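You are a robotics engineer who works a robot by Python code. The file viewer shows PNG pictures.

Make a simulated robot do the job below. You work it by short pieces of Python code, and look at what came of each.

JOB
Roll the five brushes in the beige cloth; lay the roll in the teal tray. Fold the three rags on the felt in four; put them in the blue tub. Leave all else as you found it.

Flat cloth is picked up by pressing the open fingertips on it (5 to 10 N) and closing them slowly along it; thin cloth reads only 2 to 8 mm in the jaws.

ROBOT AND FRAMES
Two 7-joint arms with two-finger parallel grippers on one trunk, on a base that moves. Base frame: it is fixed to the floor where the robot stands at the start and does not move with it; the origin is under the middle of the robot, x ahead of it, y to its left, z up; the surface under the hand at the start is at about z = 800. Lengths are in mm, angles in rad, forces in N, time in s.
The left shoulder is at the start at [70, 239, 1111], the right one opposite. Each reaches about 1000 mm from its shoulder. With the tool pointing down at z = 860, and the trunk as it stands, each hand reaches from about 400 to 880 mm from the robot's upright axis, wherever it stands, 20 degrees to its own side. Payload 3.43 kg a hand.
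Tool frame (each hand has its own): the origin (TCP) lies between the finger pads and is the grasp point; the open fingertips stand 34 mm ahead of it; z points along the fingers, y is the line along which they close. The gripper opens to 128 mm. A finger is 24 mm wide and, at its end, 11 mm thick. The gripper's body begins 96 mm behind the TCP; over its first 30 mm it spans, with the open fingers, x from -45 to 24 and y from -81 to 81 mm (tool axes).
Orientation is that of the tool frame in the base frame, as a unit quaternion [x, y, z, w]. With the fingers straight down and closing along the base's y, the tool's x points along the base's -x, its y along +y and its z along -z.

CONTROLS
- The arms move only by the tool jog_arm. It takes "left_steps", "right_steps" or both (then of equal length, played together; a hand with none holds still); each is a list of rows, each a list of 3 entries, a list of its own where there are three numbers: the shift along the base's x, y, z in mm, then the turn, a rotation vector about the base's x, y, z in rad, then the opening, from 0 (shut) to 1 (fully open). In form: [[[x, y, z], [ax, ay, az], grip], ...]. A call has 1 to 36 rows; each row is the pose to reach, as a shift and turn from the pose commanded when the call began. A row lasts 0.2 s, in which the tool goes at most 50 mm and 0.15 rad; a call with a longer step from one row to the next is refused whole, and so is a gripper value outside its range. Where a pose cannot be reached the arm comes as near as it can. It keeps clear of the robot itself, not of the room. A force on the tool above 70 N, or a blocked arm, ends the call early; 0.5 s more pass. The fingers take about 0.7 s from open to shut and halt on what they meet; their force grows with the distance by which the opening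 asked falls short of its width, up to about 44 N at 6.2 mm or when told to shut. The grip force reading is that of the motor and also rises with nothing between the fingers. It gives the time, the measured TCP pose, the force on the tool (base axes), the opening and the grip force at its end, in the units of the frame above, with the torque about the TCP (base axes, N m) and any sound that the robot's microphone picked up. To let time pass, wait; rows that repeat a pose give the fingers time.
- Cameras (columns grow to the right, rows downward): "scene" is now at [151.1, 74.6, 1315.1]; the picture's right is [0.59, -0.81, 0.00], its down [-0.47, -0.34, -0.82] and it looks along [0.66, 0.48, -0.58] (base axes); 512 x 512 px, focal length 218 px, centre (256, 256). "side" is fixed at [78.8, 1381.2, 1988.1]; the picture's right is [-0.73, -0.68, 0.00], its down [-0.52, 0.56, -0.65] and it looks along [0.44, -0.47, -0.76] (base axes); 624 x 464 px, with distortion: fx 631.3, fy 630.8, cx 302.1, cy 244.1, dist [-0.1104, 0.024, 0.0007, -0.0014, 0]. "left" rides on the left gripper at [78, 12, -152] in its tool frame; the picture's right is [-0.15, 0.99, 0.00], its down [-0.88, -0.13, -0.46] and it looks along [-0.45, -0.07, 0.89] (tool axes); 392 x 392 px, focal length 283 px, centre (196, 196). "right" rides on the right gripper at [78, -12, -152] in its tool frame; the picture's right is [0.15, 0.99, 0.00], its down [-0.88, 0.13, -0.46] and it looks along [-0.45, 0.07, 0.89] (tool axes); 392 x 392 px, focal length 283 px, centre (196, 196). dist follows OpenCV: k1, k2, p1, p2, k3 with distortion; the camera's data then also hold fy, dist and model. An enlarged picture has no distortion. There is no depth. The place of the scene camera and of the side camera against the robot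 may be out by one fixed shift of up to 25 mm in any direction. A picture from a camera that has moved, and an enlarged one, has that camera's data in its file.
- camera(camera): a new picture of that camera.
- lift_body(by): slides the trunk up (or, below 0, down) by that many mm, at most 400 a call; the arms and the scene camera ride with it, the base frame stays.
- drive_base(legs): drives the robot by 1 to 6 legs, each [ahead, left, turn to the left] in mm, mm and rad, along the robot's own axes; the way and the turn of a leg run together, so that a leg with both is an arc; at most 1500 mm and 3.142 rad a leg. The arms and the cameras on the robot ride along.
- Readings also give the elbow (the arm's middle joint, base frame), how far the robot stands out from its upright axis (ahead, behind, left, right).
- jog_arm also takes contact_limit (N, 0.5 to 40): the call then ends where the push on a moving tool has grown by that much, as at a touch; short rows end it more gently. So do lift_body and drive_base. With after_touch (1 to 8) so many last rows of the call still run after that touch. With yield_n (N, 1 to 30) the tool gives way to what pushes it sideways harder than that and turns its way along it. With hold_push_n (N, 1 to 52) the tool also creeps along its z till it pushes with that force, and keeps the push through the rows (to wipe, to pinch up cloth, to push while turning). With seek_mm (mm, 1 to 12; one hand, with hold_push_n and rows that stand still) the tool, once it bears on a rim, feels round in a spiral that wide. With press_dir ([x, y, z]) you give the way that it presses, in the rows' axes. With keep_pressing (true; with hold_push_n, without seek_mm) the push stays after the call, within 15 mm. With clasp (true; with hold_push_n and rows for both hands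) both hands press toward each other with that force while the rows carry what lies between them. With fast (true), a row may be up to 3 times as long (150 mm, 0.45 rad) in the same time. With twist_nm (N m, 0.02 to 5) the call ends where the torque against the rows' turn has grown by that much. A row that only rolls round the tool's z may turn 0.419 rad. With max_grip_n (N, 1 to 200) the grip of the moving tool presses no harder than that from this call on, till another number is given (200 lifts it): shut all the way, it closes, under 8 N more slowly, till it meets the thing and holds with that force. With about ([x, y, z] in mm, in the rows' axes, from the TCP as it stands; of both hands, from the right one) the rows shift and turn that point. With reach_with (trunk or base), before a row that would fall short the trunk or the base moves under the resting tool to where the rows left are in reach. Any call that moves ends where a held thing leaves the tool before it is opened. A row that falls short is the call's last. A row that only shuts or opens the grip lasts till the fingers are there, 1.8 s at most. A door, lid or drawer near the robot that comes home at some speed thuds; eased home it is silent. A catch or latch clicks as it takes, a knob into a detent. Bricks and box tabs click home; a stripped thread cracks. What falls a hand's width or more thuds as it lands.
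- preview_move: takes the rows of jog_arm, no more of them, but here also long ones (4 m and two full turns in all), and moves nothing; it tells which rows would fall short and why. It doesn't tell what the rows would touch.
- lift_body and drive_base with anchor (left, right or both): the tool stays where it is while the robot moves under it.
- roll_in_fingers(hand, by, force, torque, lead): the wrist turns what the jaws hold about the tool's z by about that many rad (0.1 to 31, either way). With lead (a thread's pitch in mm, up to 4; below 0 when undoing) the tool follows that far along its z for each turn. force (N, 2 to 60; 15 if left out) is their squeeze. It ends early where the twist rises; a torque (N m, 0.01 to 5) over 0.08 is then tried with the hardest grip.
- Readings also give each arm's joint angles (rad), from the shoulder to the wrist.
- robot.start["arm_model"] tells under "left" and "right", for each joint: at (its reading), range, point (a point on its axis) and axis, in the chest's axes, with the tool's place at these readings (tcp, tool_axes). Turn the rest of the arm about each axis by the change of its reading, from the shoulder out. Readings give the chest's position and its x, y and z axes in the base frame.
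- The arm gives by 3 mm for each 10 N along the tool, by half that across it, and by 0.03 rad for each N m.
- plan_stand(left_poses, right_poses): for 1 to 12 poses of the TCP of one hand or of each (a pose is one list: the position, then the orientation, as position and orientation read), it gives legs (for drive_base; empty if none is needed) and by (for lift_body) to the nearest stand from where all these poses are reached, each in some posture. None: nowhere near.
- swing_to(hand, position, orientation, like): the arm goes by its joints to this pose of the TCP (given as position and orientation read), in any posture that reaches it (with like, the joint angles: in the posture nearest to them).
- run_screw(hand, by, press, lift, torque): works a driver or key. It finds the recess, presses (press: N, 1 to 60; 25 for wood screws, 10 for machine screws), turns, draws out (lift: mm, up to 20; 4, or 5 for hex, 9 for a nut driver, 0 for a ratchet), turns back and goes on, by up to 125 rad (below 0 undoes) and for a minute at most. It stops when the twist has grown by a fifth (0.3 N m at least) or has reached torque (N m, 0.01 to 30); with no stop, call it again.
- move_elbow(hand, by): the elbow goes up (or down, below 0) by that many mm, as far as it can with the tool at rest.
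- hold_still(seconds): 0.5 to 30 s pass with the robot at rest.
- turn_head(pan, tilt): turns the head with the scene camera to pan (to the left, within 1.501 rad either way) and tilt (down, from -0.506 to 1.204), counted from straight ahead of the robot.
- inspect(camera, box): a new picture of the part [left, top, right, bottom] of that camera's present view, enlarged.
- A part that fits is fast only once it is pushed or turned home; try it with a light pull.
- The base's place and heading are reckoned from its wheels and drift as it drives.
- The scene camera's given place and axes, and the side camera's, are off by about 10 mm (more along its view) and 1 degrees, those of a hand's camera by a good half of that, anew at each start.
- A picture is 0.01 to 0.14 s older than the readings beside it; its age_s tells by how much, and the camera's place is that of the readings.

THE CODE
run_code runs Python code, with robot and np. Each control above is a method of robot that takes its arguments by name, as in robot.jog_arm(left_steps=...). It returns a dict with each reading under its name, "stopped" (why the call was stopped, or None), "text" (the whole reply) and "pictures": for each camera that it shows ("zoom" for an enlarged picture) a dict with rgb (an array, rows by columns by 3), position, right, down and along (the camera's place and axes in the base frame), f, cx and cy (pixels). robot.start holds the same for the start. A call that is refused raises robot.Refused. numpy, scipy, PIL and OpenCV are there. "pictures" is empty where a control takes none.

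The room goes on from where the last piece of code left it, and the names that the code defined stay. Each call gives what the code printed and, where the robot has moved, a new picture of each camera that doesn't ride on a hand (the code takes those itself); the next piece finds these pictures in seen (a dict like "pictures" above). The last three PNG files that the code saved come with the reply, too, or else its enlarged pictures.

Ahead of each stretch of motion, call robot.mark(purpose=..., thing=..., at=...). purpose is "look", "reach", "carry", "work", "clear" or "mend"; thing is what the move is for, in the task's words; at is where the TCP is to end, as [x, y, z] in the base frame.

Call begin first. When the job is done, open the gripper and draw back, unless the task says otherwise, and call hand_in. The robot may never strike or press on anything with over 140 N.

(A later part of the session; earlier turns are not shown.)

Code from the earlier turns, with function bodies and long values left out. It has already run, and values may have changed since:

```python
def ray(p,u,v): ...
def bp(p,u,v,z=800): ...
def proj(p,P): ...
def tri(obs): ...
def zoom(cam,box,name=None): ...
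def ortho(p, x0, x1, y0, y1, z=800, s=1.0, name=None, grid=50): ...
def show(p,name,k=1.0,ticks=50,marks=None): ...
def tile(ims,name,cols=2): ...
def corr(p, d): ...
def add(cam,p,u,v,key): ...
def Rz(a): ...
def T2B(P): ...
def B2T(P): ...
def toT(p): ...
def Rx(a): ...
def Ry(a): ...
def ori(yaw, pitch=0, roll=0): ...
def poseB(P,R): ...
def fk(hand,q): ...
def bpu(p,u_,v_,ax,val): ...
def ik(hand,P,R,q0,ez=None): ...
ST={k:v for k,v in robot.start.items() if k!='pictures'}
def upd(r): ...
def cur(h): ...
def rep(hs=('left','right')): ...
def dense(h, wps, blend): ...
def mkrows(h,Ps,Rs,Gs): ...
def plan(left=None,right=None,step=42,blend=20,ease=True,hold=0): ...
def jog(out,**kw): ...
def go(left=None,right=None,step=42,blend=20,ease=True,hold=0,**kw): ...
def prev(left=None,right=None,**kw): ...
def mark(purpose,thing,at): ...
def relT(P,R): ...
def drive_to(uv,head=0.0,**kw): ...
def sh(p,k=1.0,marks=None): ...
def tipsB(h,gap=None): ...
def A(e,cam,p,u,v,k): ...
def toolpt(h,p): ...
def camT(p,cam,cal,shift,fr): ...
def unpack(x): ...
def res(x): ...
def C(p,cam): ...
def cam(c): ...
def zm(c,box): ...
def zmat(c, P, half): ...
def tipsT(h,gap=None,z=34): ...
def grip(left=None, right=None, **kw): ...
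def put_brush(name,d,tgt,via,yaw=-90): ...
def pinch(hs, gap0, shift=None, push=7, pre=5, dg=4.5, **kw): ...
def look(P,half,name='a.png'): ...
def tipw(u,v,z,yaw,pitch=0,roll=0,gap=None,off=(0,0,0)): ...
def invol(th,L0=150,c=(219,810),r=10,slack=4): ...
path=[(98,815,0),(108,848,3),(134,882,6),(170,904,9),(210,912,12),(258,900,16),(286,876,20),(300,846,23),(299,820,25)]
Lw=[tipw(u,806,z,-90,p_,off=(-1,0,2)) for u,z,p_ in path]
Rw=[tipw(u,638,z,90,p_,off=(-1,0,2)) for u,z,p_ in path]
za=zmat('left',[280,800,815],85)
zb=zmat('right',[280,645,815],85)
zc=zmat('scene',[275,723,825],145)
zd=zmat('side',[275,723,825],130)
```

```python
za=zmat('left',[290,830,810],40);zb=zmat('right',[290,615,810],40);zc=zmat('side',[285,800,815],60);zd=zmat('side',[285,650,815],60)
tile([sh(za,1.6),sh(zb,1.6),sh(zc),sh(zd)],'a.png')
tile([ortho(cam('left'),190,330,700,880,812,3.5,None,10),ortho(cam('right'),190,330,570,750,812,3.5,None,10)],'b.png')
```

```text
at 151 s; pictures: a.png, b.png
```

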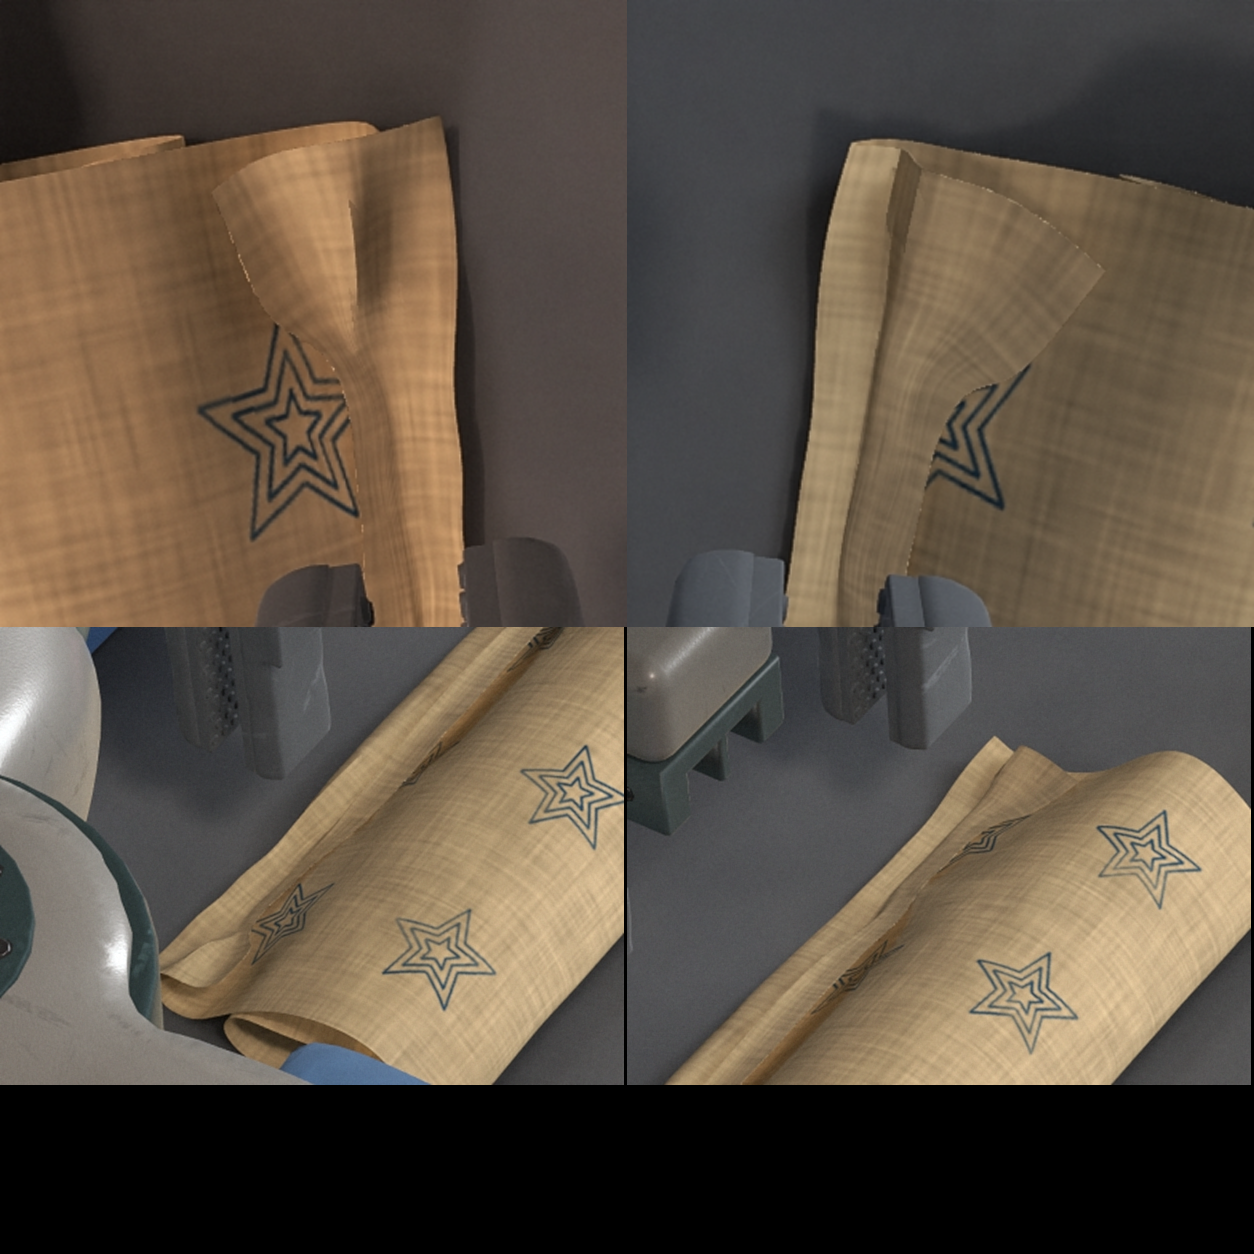

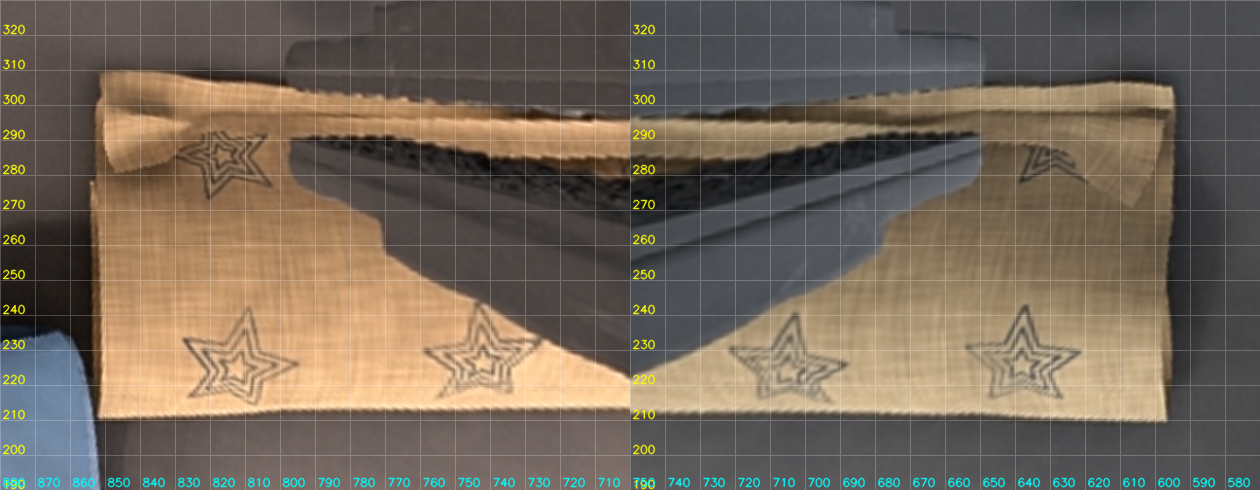

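```python
mark('reach','roll',[240,725,840])
go(left=[([262,760,895],ori(-90),60),([240,726,890],None,74),([240,726,872],)],right=[([290,560,915],ori(90),30),([255,510,915],)],step=35,blend=10);rep()
go(left=[([240,726,840],)],step=9,ease=False,contact_limit=6);rep(['left'])
za=zmat('left',[250,745,815],85);zb=zmat('right',[250,660,815],85);zc=zmat('scene',[255,723,825],145);zd=zmat('side',[255,723,825],130)
tile([sh(za,1.6),sh(zb,1.6),sh(zc,1.2),sh(zd)],'a.png')
```

```text
left P [239.6 726.7 871.7] x [0.0, 1.0, 0.0] z [0.0, 0.0, -1.0] gap 74.1 gf 0.1 F [-0.3  0.   0.6] elb [ 159.9 1058.3 1115. ] q [1.58, -0.05, -1.59, 1.41, 1.58, -1.56, -0.13]
right P [254.8 509.5 914.7] x [0.0, -1.0, -0.0] z [0.0, 0.0, -1.0] gap 29.6 gf 0.1 F [ 0.3  0.6 -0.5] elb [  -1.6  285.1 1134. ] q [1.67, 1.01, -1.58, 1.82, 1.63, -1.62, -0.75]
stopped: None | clock 152.4 | chest z 1108.9
left P [239.6 725.9 840.7] x [0.0, 1.0, 0.0] z [0.0, 0.0, -1.0] gap 74.1 gf 0.1 F [1.3 0.9 1.2] elb [ 159.8 1057.3 1095. ] q [1.54, -0.05, -1.61, 1.41, 1.54, -1.52, -0.13]
stopped: None | clock 154.2 | chest z 1108.9
at 154 s; pictures: scene, side, a.png
```

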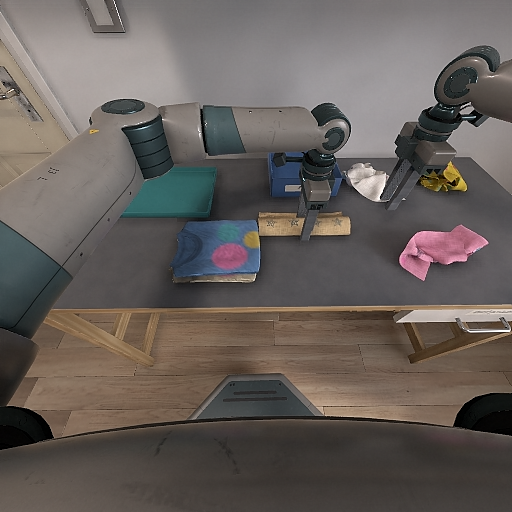

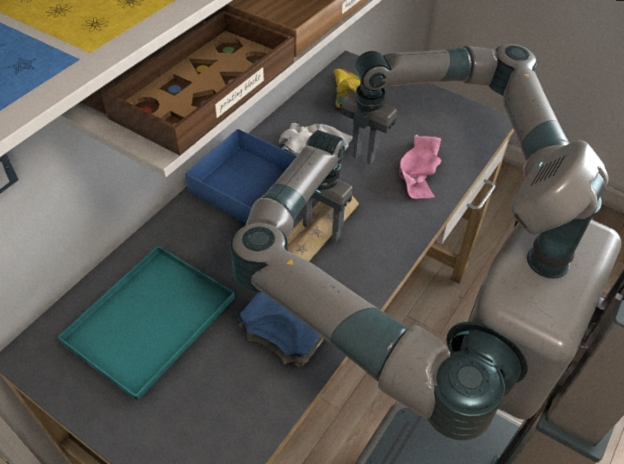

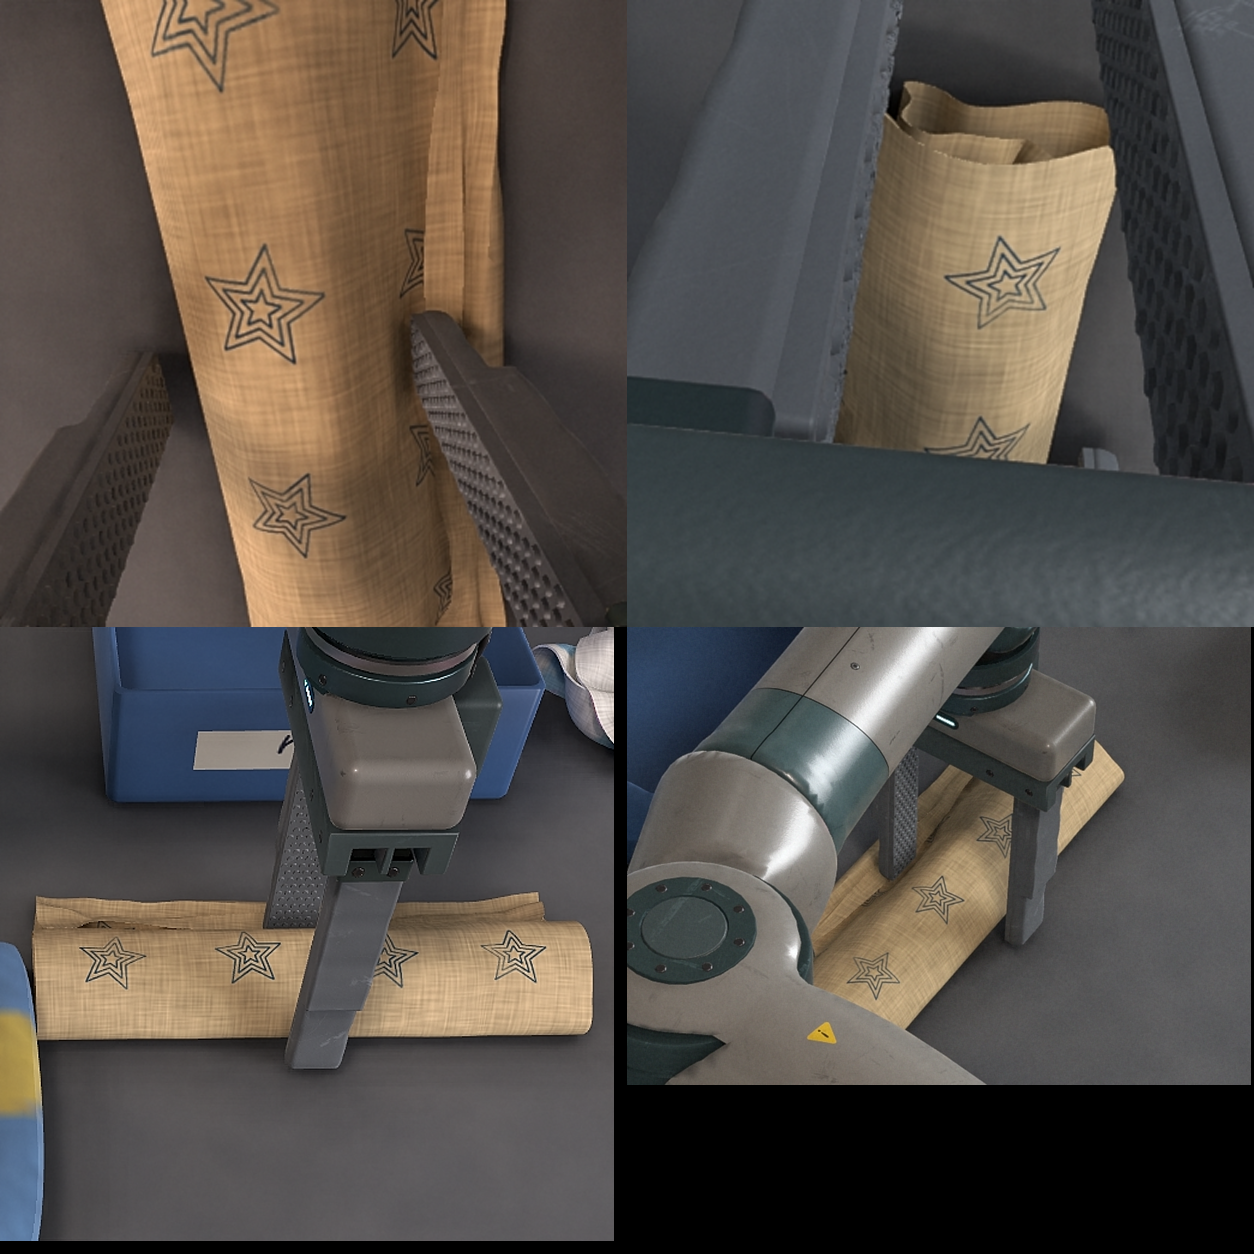

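```python
mark('carry','roll',[242,726,839])
go(left=[([242,726,839],None,62)],step=6,ease=False);rep(['left'])
for g in (58,54.5,51):
    grip(left=[g]);print(g,ST['left_finger_gap'],ST['left_gripper_force'])
    if ST['left_gripper_force']>10: break
rep(['left'])
za=zmat('left',[250,745,815],85);zb=zmat('right',[250,640,815],55);zc=zmat('scene',[255,723,825],145);zd=zmat('side',[255,760,825],110)
tile([sh(za,1.6),sh(zb,1.6),sh(zc,1.2),sh(zd)],'a.png')
```

```text
left P [242.4 726.1 838.6] x [0.0, 1.0, 0.0] z [0.0, 0.0, -1.0] gap 61.9 gf 0.1 F [0.3 0.7 0.4] elb [ 159.8 1057.3 1094. ] q [1.54, -0.05, -1.61, 1.4, 1.54, -1.52, -0.14]
stopped: None | clock 155.1 | chest z 1108.9
58 56.6 2.3
54.5 55.9 9.8
STOP: stopped in row 1 (left hand): the held thing left the tool; the commanded pose is now the measured one
51 50.9 0.7
left P [243.4 725.8 838.6] x [0.0, 1.0, 0.0] z [-0.0, 0.0, -1.0] gap 50.9 gf 0.7 F [-0.4 -0.2 -0.1] elb [ 159.6 1056.2 1093. ] q [1.54, -0.05, -1.61, 1.39, 1.54, -1.52, -0.14]
stopped: stopped in row 1 (left hand): the held thing left the tool; the commanded pose is now the measured one | clock 158.0 | chest z 1108.9
at 158 s; pictures: scene, side, a.png
```

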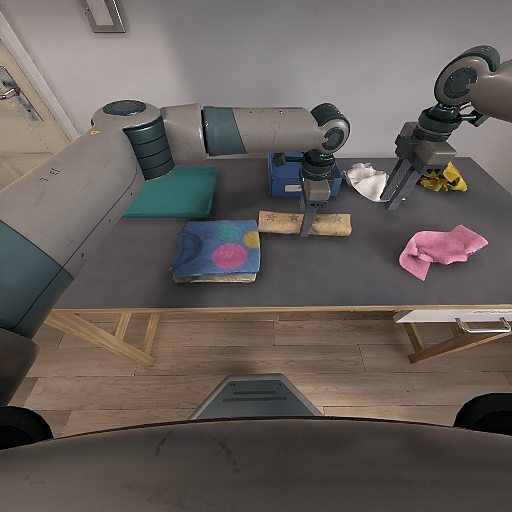

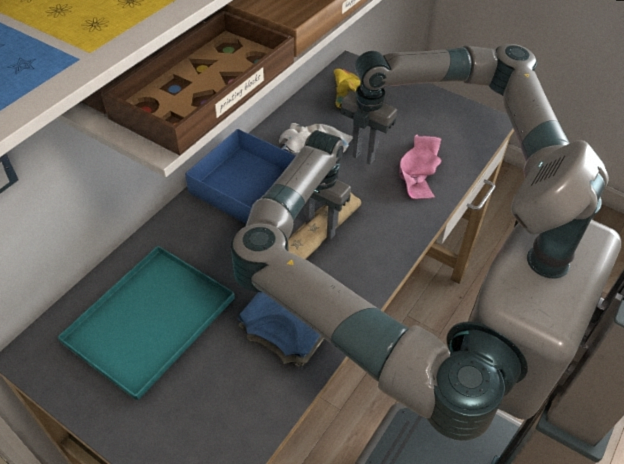

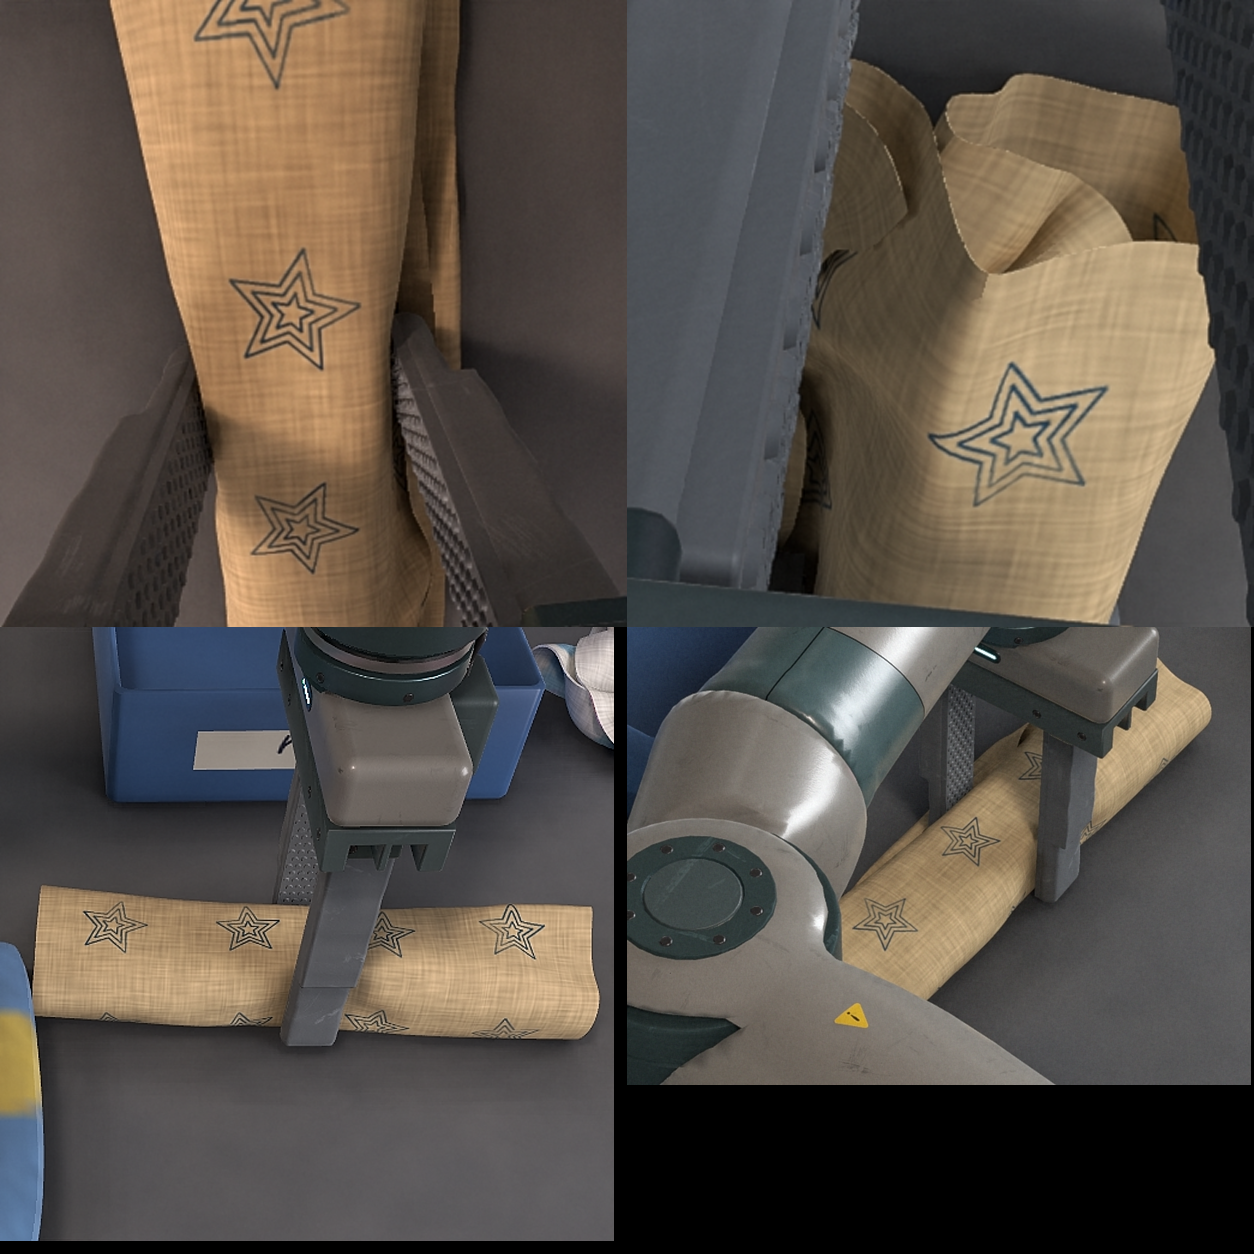

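```python
for g in (47,43.5,40,36.5):
    grip(left=[g]);print(g,ST['left_finger_gap'],ST['left_gripper_force'])
    if ST['left_gripper_force']>6.5: break
rep(['left'])
za=zmat('left',[250,765,825],105);zb=zmat('right',[250,640,815],55);zc=zmat('scene',[255,723,825],145);zd=zmat('side',[255,720,825],130)
tile([sh(za,1.6),sh(zb,1.6),sh(zc,1.2),sh(zd)],'a.png')
```

```text
47 45.2 1.3
43.5 42.6 1.2
40 38.8 1.6
36.5 38.0 13.4
left P [243.1 725.9 838.4] x [0.0, 1.0, 0.0] z [0.0, 0.0, -1.0] gap 38.0 gf 13.4 F [ 0.1 -0.2 -0.3] elb [ 159.6 1056.3 1094. ] q [1.54, -0.05, -1.61, 1.39, 1.54, -1.52, -0.14]
stopped: None | clock 162.7 | chest z 1108.9
at 163 s; pictures: scene, side, a.png
```

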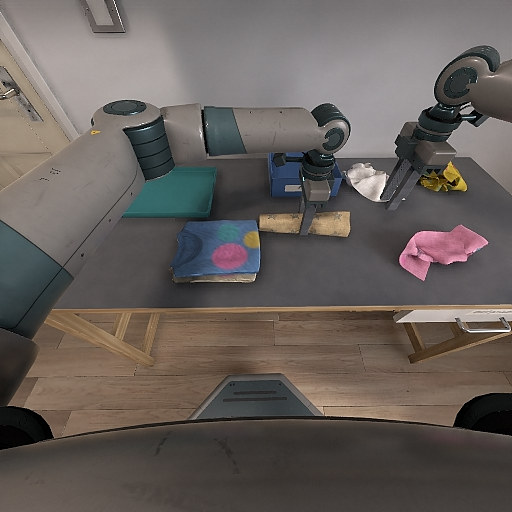

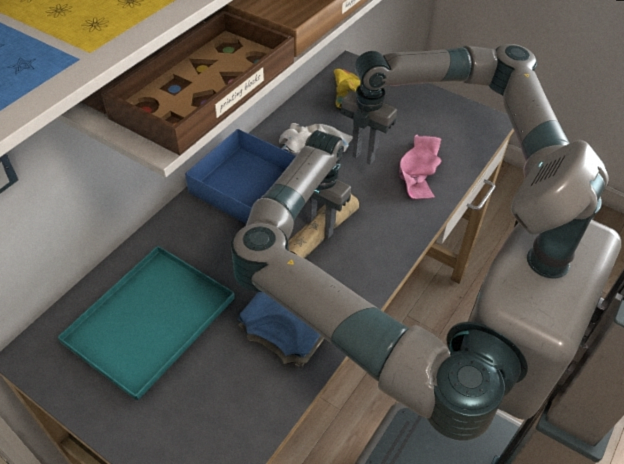

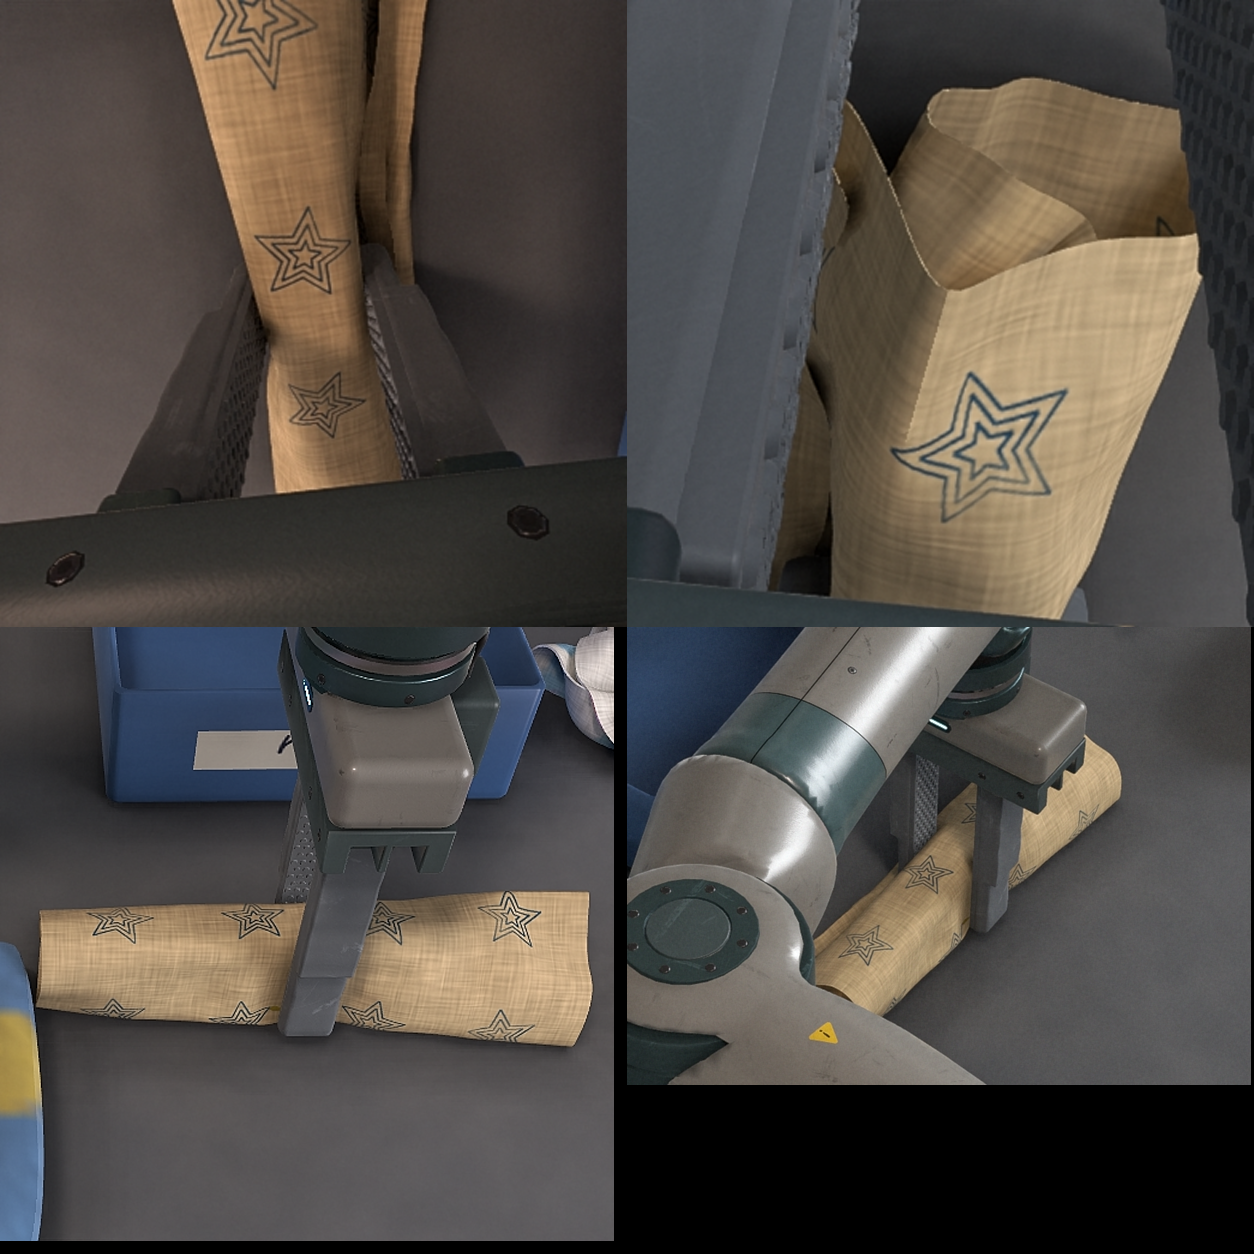

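```python
mark('carry','roll',[255,722,890])
go(left=[([245,724,862],),([255,722,892],)],step=14,blend=6,hold=1);rep(['left'])
za=zmat('left',[262,765,860],105);zb=zmat('right',[262,620,860],65);zc=zmat('scene',[255,723,865],145);zd=zmat('side',[255,720,865],130)
tile([sh(za,1.6),sh(zb,1.6),sh(zc,1.2),sh(zd)],'a.png')
```

```text
left P [255.  721.9 891.9] x [0.0, 1.0, -0.0] z [-0.0, -0.0, -1.0] gap 38.0 gf 9.4 F [ 0.7  0.2 -1.2] elb [ 158.8 1051.4 1122. ] q [1.6, -0.06, -1.55, 1.34, 1.59, -1.59, -0.18]
stopped: None | clock 164.2 | chest z 1108.9
at 164 s; pictures: scene, side, a.png
```

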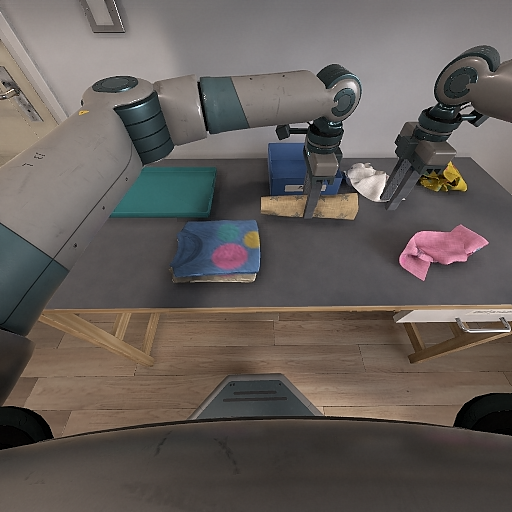

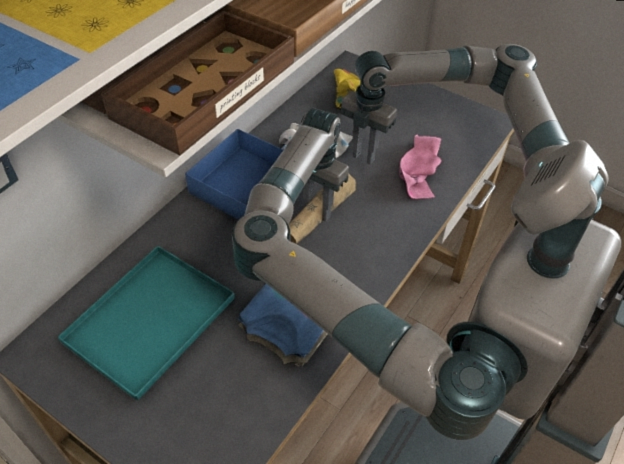

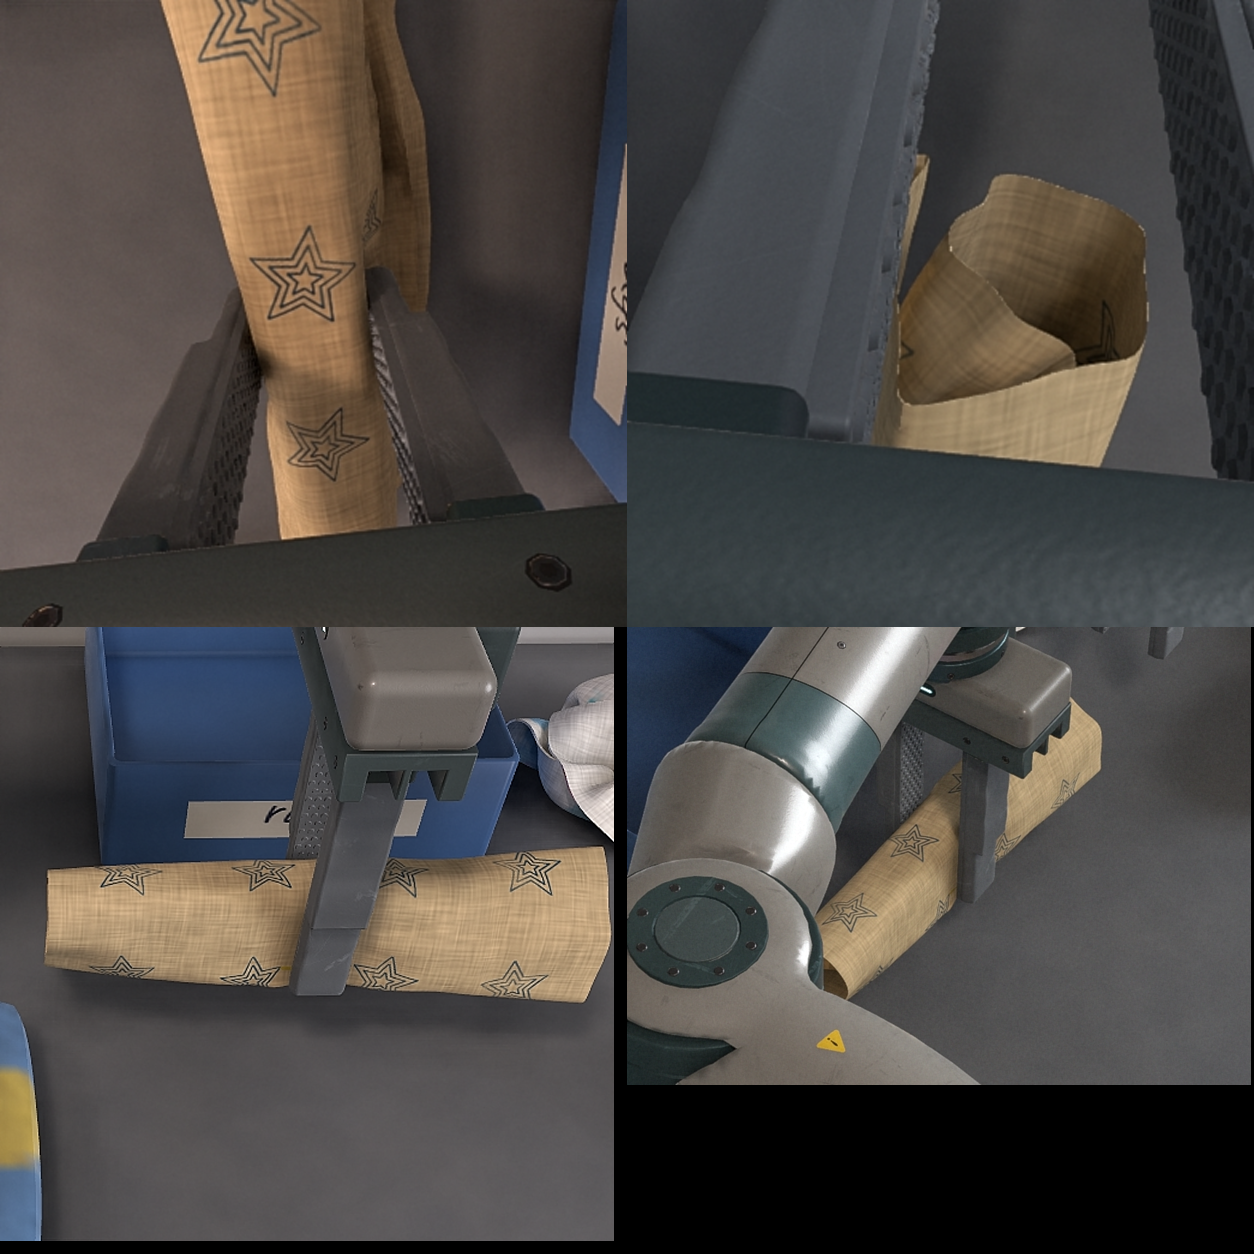

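```python
mark('look','roll',cur('right')[0])
grip(right=[80])
za=zmat('left',[280,820,850],60);zb=zmat('right',[270,620,850],65)
tile([sh(za,1.6),sh(zb,1.6),sh(cam('left'),1.6),sh(cam('right'),1.6)],'a.png');rep(['left'])
```

```text
left P [255.3 721.9 892. ] x [0.0, 1.0, -0.0] z [0.0, -0.0, -1.0] gap 38.0 gf 9.7 F [ 0.8 -0.2 -0.9] elb [ 158.6 1050.4 1122. ] q [1.6, -0.06, -1.55, 1.34, 1.59, -1.59, -0.18]
stopped: None | clock 165.2 | chest z 1108.9
at 165 s; pictures: scene, side, a.png
```

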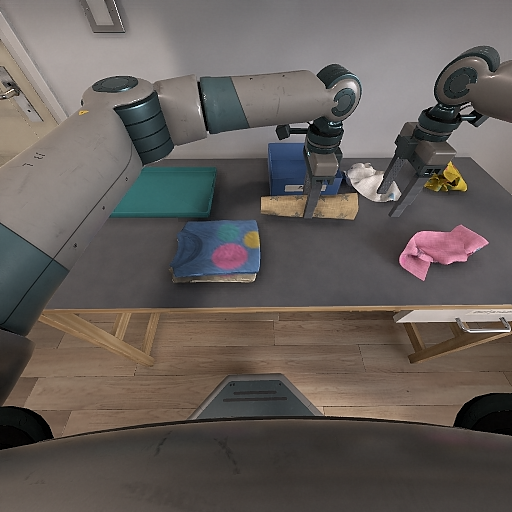

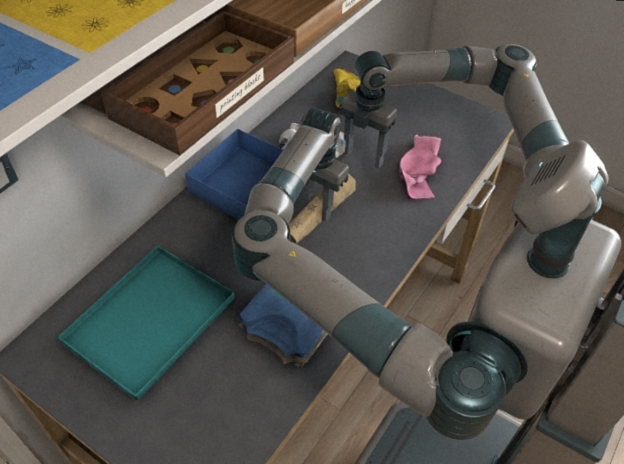

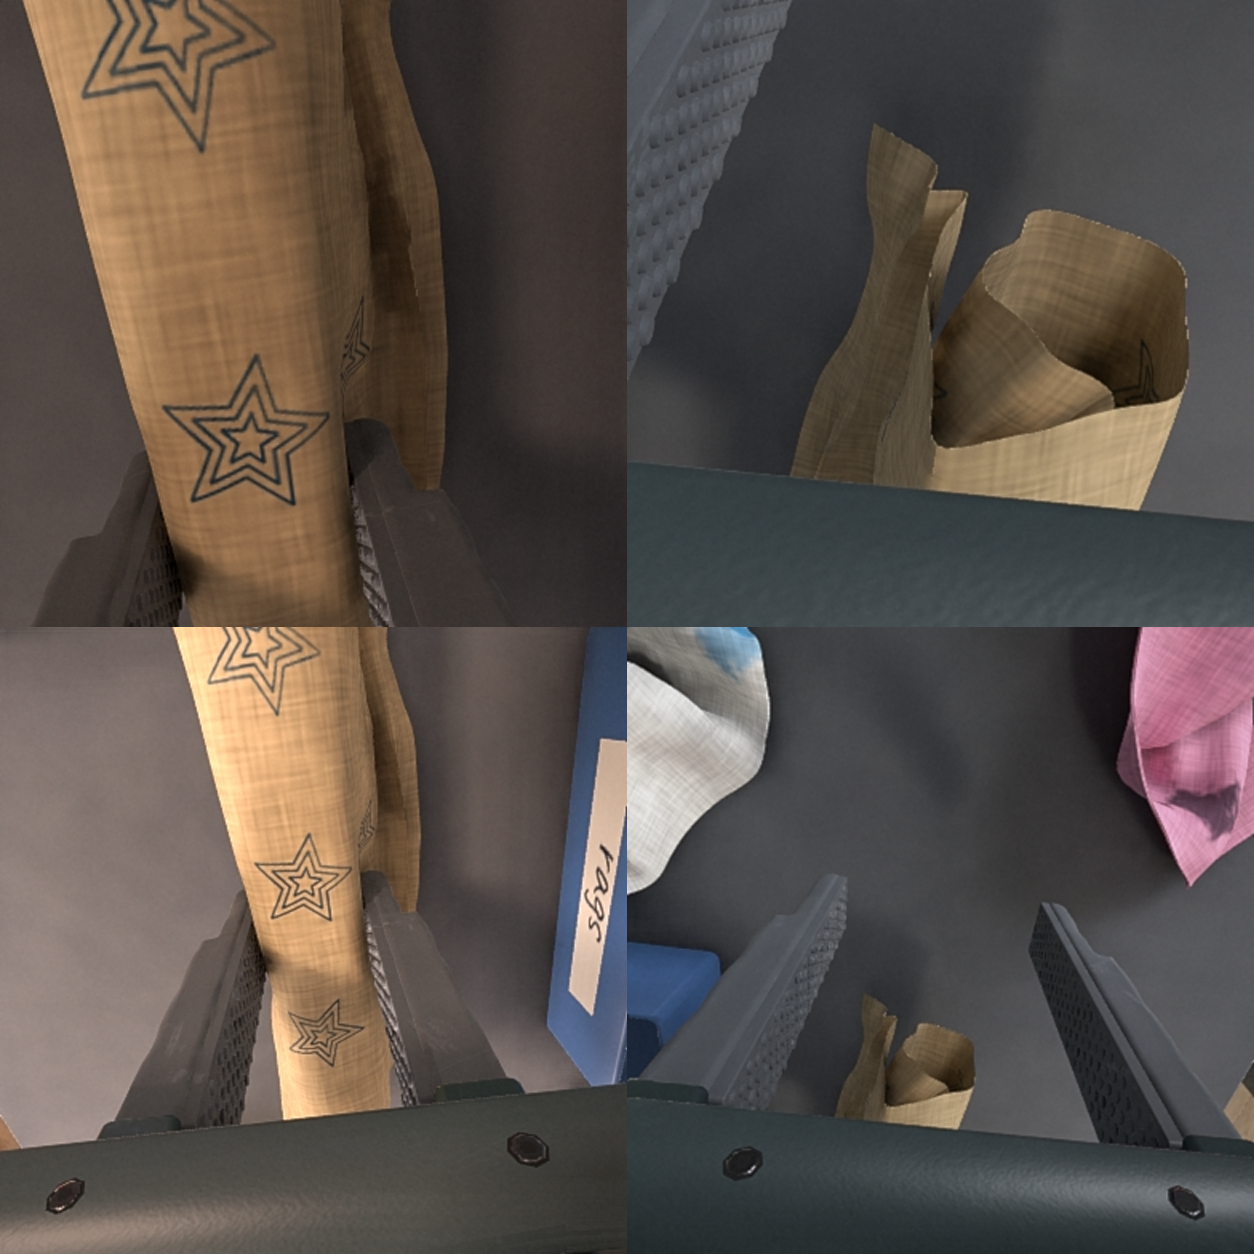

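```python
mark('carry','roll',[400,1165,845])
go(left=[([258,800,910],),([258,1100,910],),([244,1182,900],),([243,1182,866],)],step=34,blend=20);rep(['left'])
za=zmat('left',[275,1225,835],105);zb=zmat('side',[270,1200,835],150);zc=zmat('scene',[255,1180,845],170)
tile([sh(za,1.6),sh(zb),sh(zc,1.2)],'a.png')
```

```text
left P [ 243.  1182.9  866.2] x [0.0, 1.0, 0.0] z [0.0, 0.0, -1.0] gap 38.0 gf 9.7 F [0.1 0.6 0. ] elb [  11.5 1433.6 1104. ] q [1.56, 0.93, -1.56, 1.87, 1.56, -1.57, -0.64]
stopped: None | clock 169.0 | chest z 1105.0
at 169 s; pictures: scene, side, a.png
```

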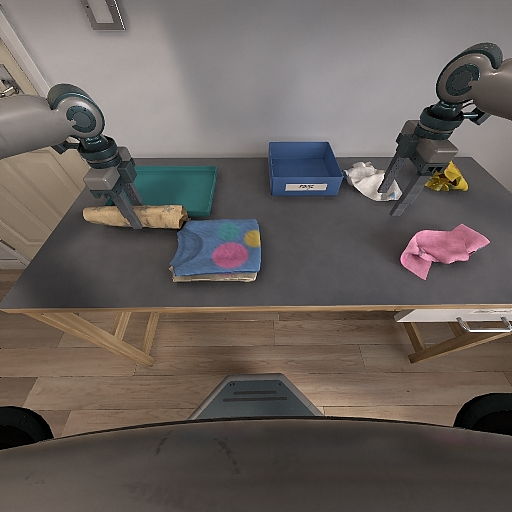

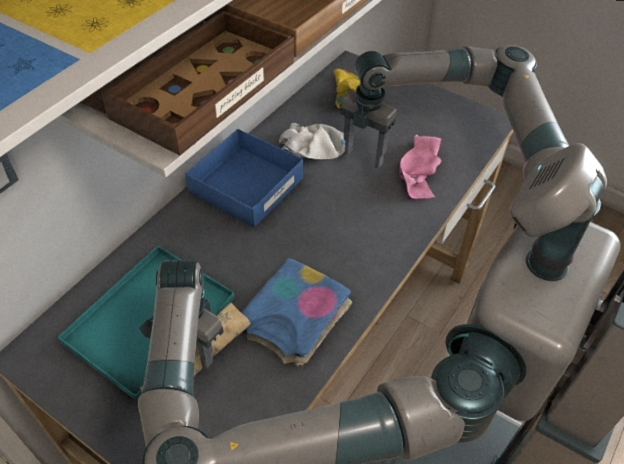

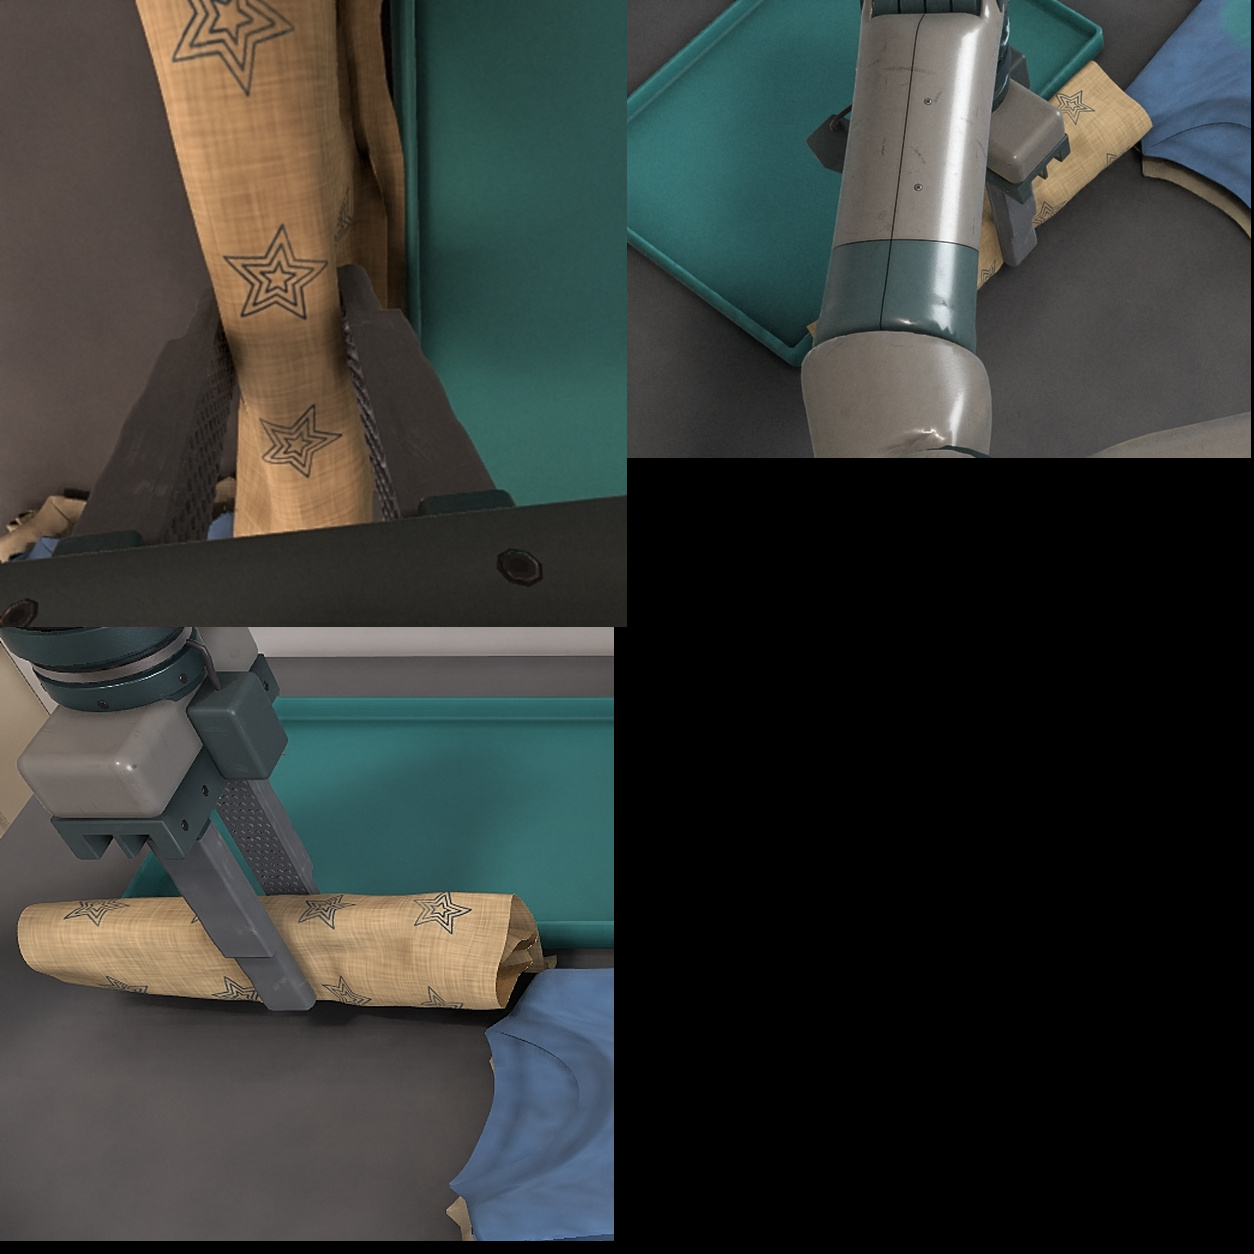

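```python
mark('carry','roll',[400,1165,845])
go(left=[([262,1181,863],),([300,1176,863],)],step=12,blend=4);rep(['left'])
za=zmat('left',[320,1225,835],105);zb=zmat('side',[320,1200,835],150);zc=zmat('scene',[300,1080,835],70)
tile([sh(za,1.6),sh(zb),sh(zc,1.2)],'a.png')
```

```text
left P [ 300.  1175.7  862.8] x [0.0, 1.0, 0.0] z [0.0, 0.0, -1.0] gap 38.0 gf 9.0 F [ 0.4 -0.1 -1.2] elb [  44. 1403. 1104.] q [1.56, 0.83, -1.57, 1.67, 1.56, -1.56, -0.74]
stopped: None | clock 171.2 | chest z 1107.1
at 171 s; pictures: scene, side, a.png
```

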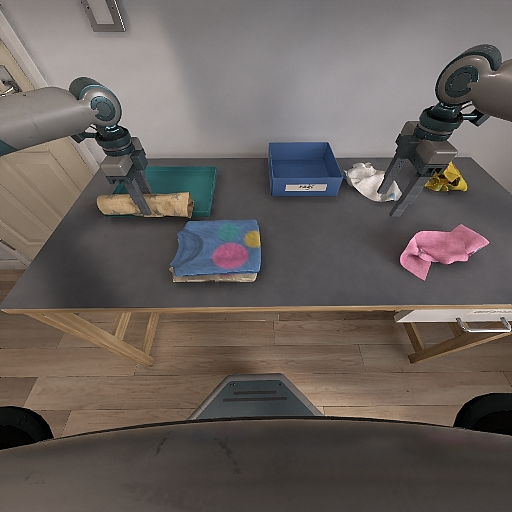

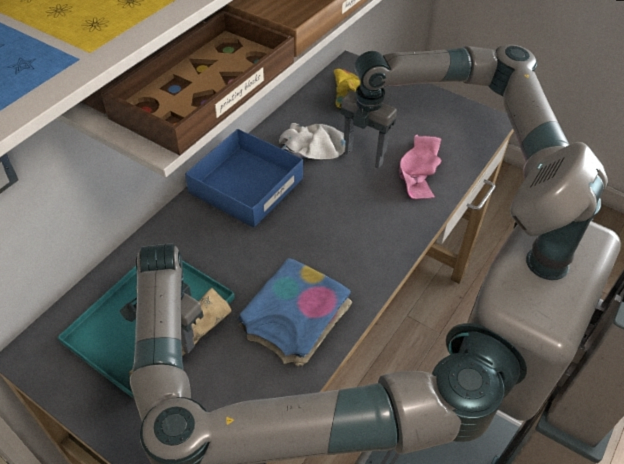

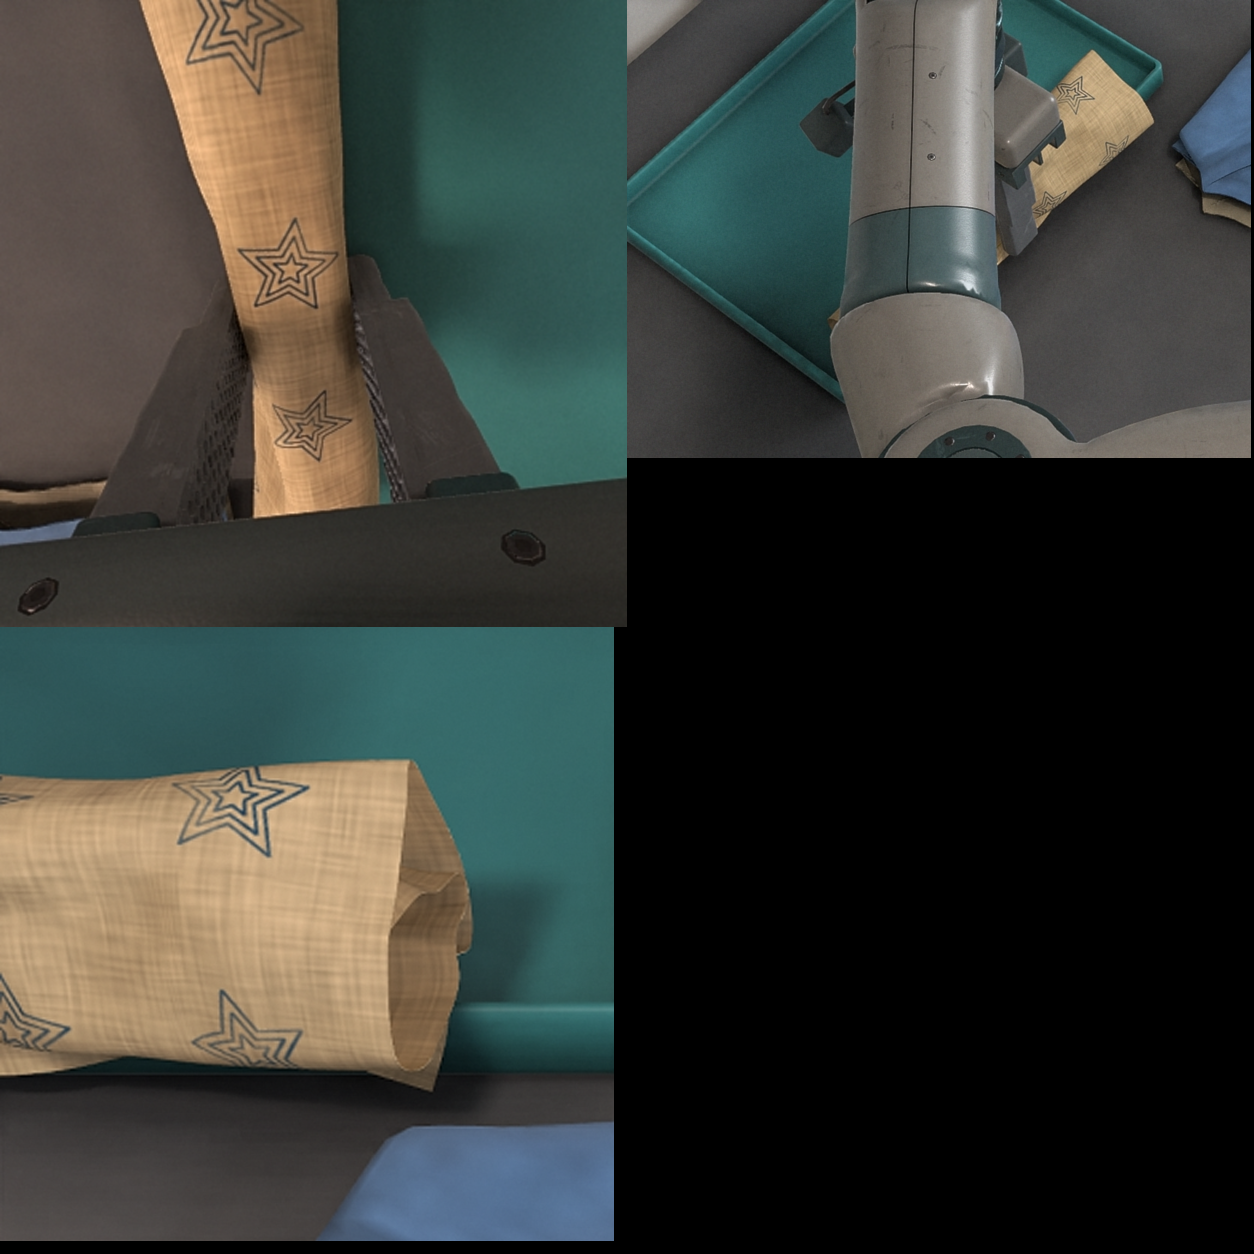

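```python
go(left=[([336,1171,863],),([385,1165,850],),([400,1164,848],)],step=16,blend=8);rep(['left'])
go(left=[([404,1164,843],)],step=3,ease=False,contact_limit=3);rep(['left'])
za=zmat('left',[404,1215,825],105);zb=zmat('side',[404,1170,835],170);zc=zmat('scene',[404,1160,825],170)
tile([sh(za,1.6),sh(zb),sh(zc,1.2)],'a.png')
```

```text
left P [ 399.2 1162.8  848.1] x [0.0, 1.0, 0.0] z [0.0, 0.0, -1.0] gap 38.0 gf 9.2 F [-0.3  0.5 -0.6] elb [ 100.2 1330.2 1093. ] q [1.53, 0.61, -1.55, 1.24, 1.54, -1.55, -0.96]
stopped: None | clock 175.6 | chest z 1107.1
left P [ 403.7 1164.1  845. ] x [0.0, 1.0, 0.0] z [0.0, 0.0, -1.0] gap 38.0 gf 9.2 F [ 0.2 -0.1  2.4] elb [ 101.6 1325.9 1092. ] q [1.52, 0.6, -1.55, 1.21, 1.53, -1.55, -0.98]
stopped: None | clock 176.6 | chest z 1107.2
at 177 s; pictures: scene, side, a.png
```

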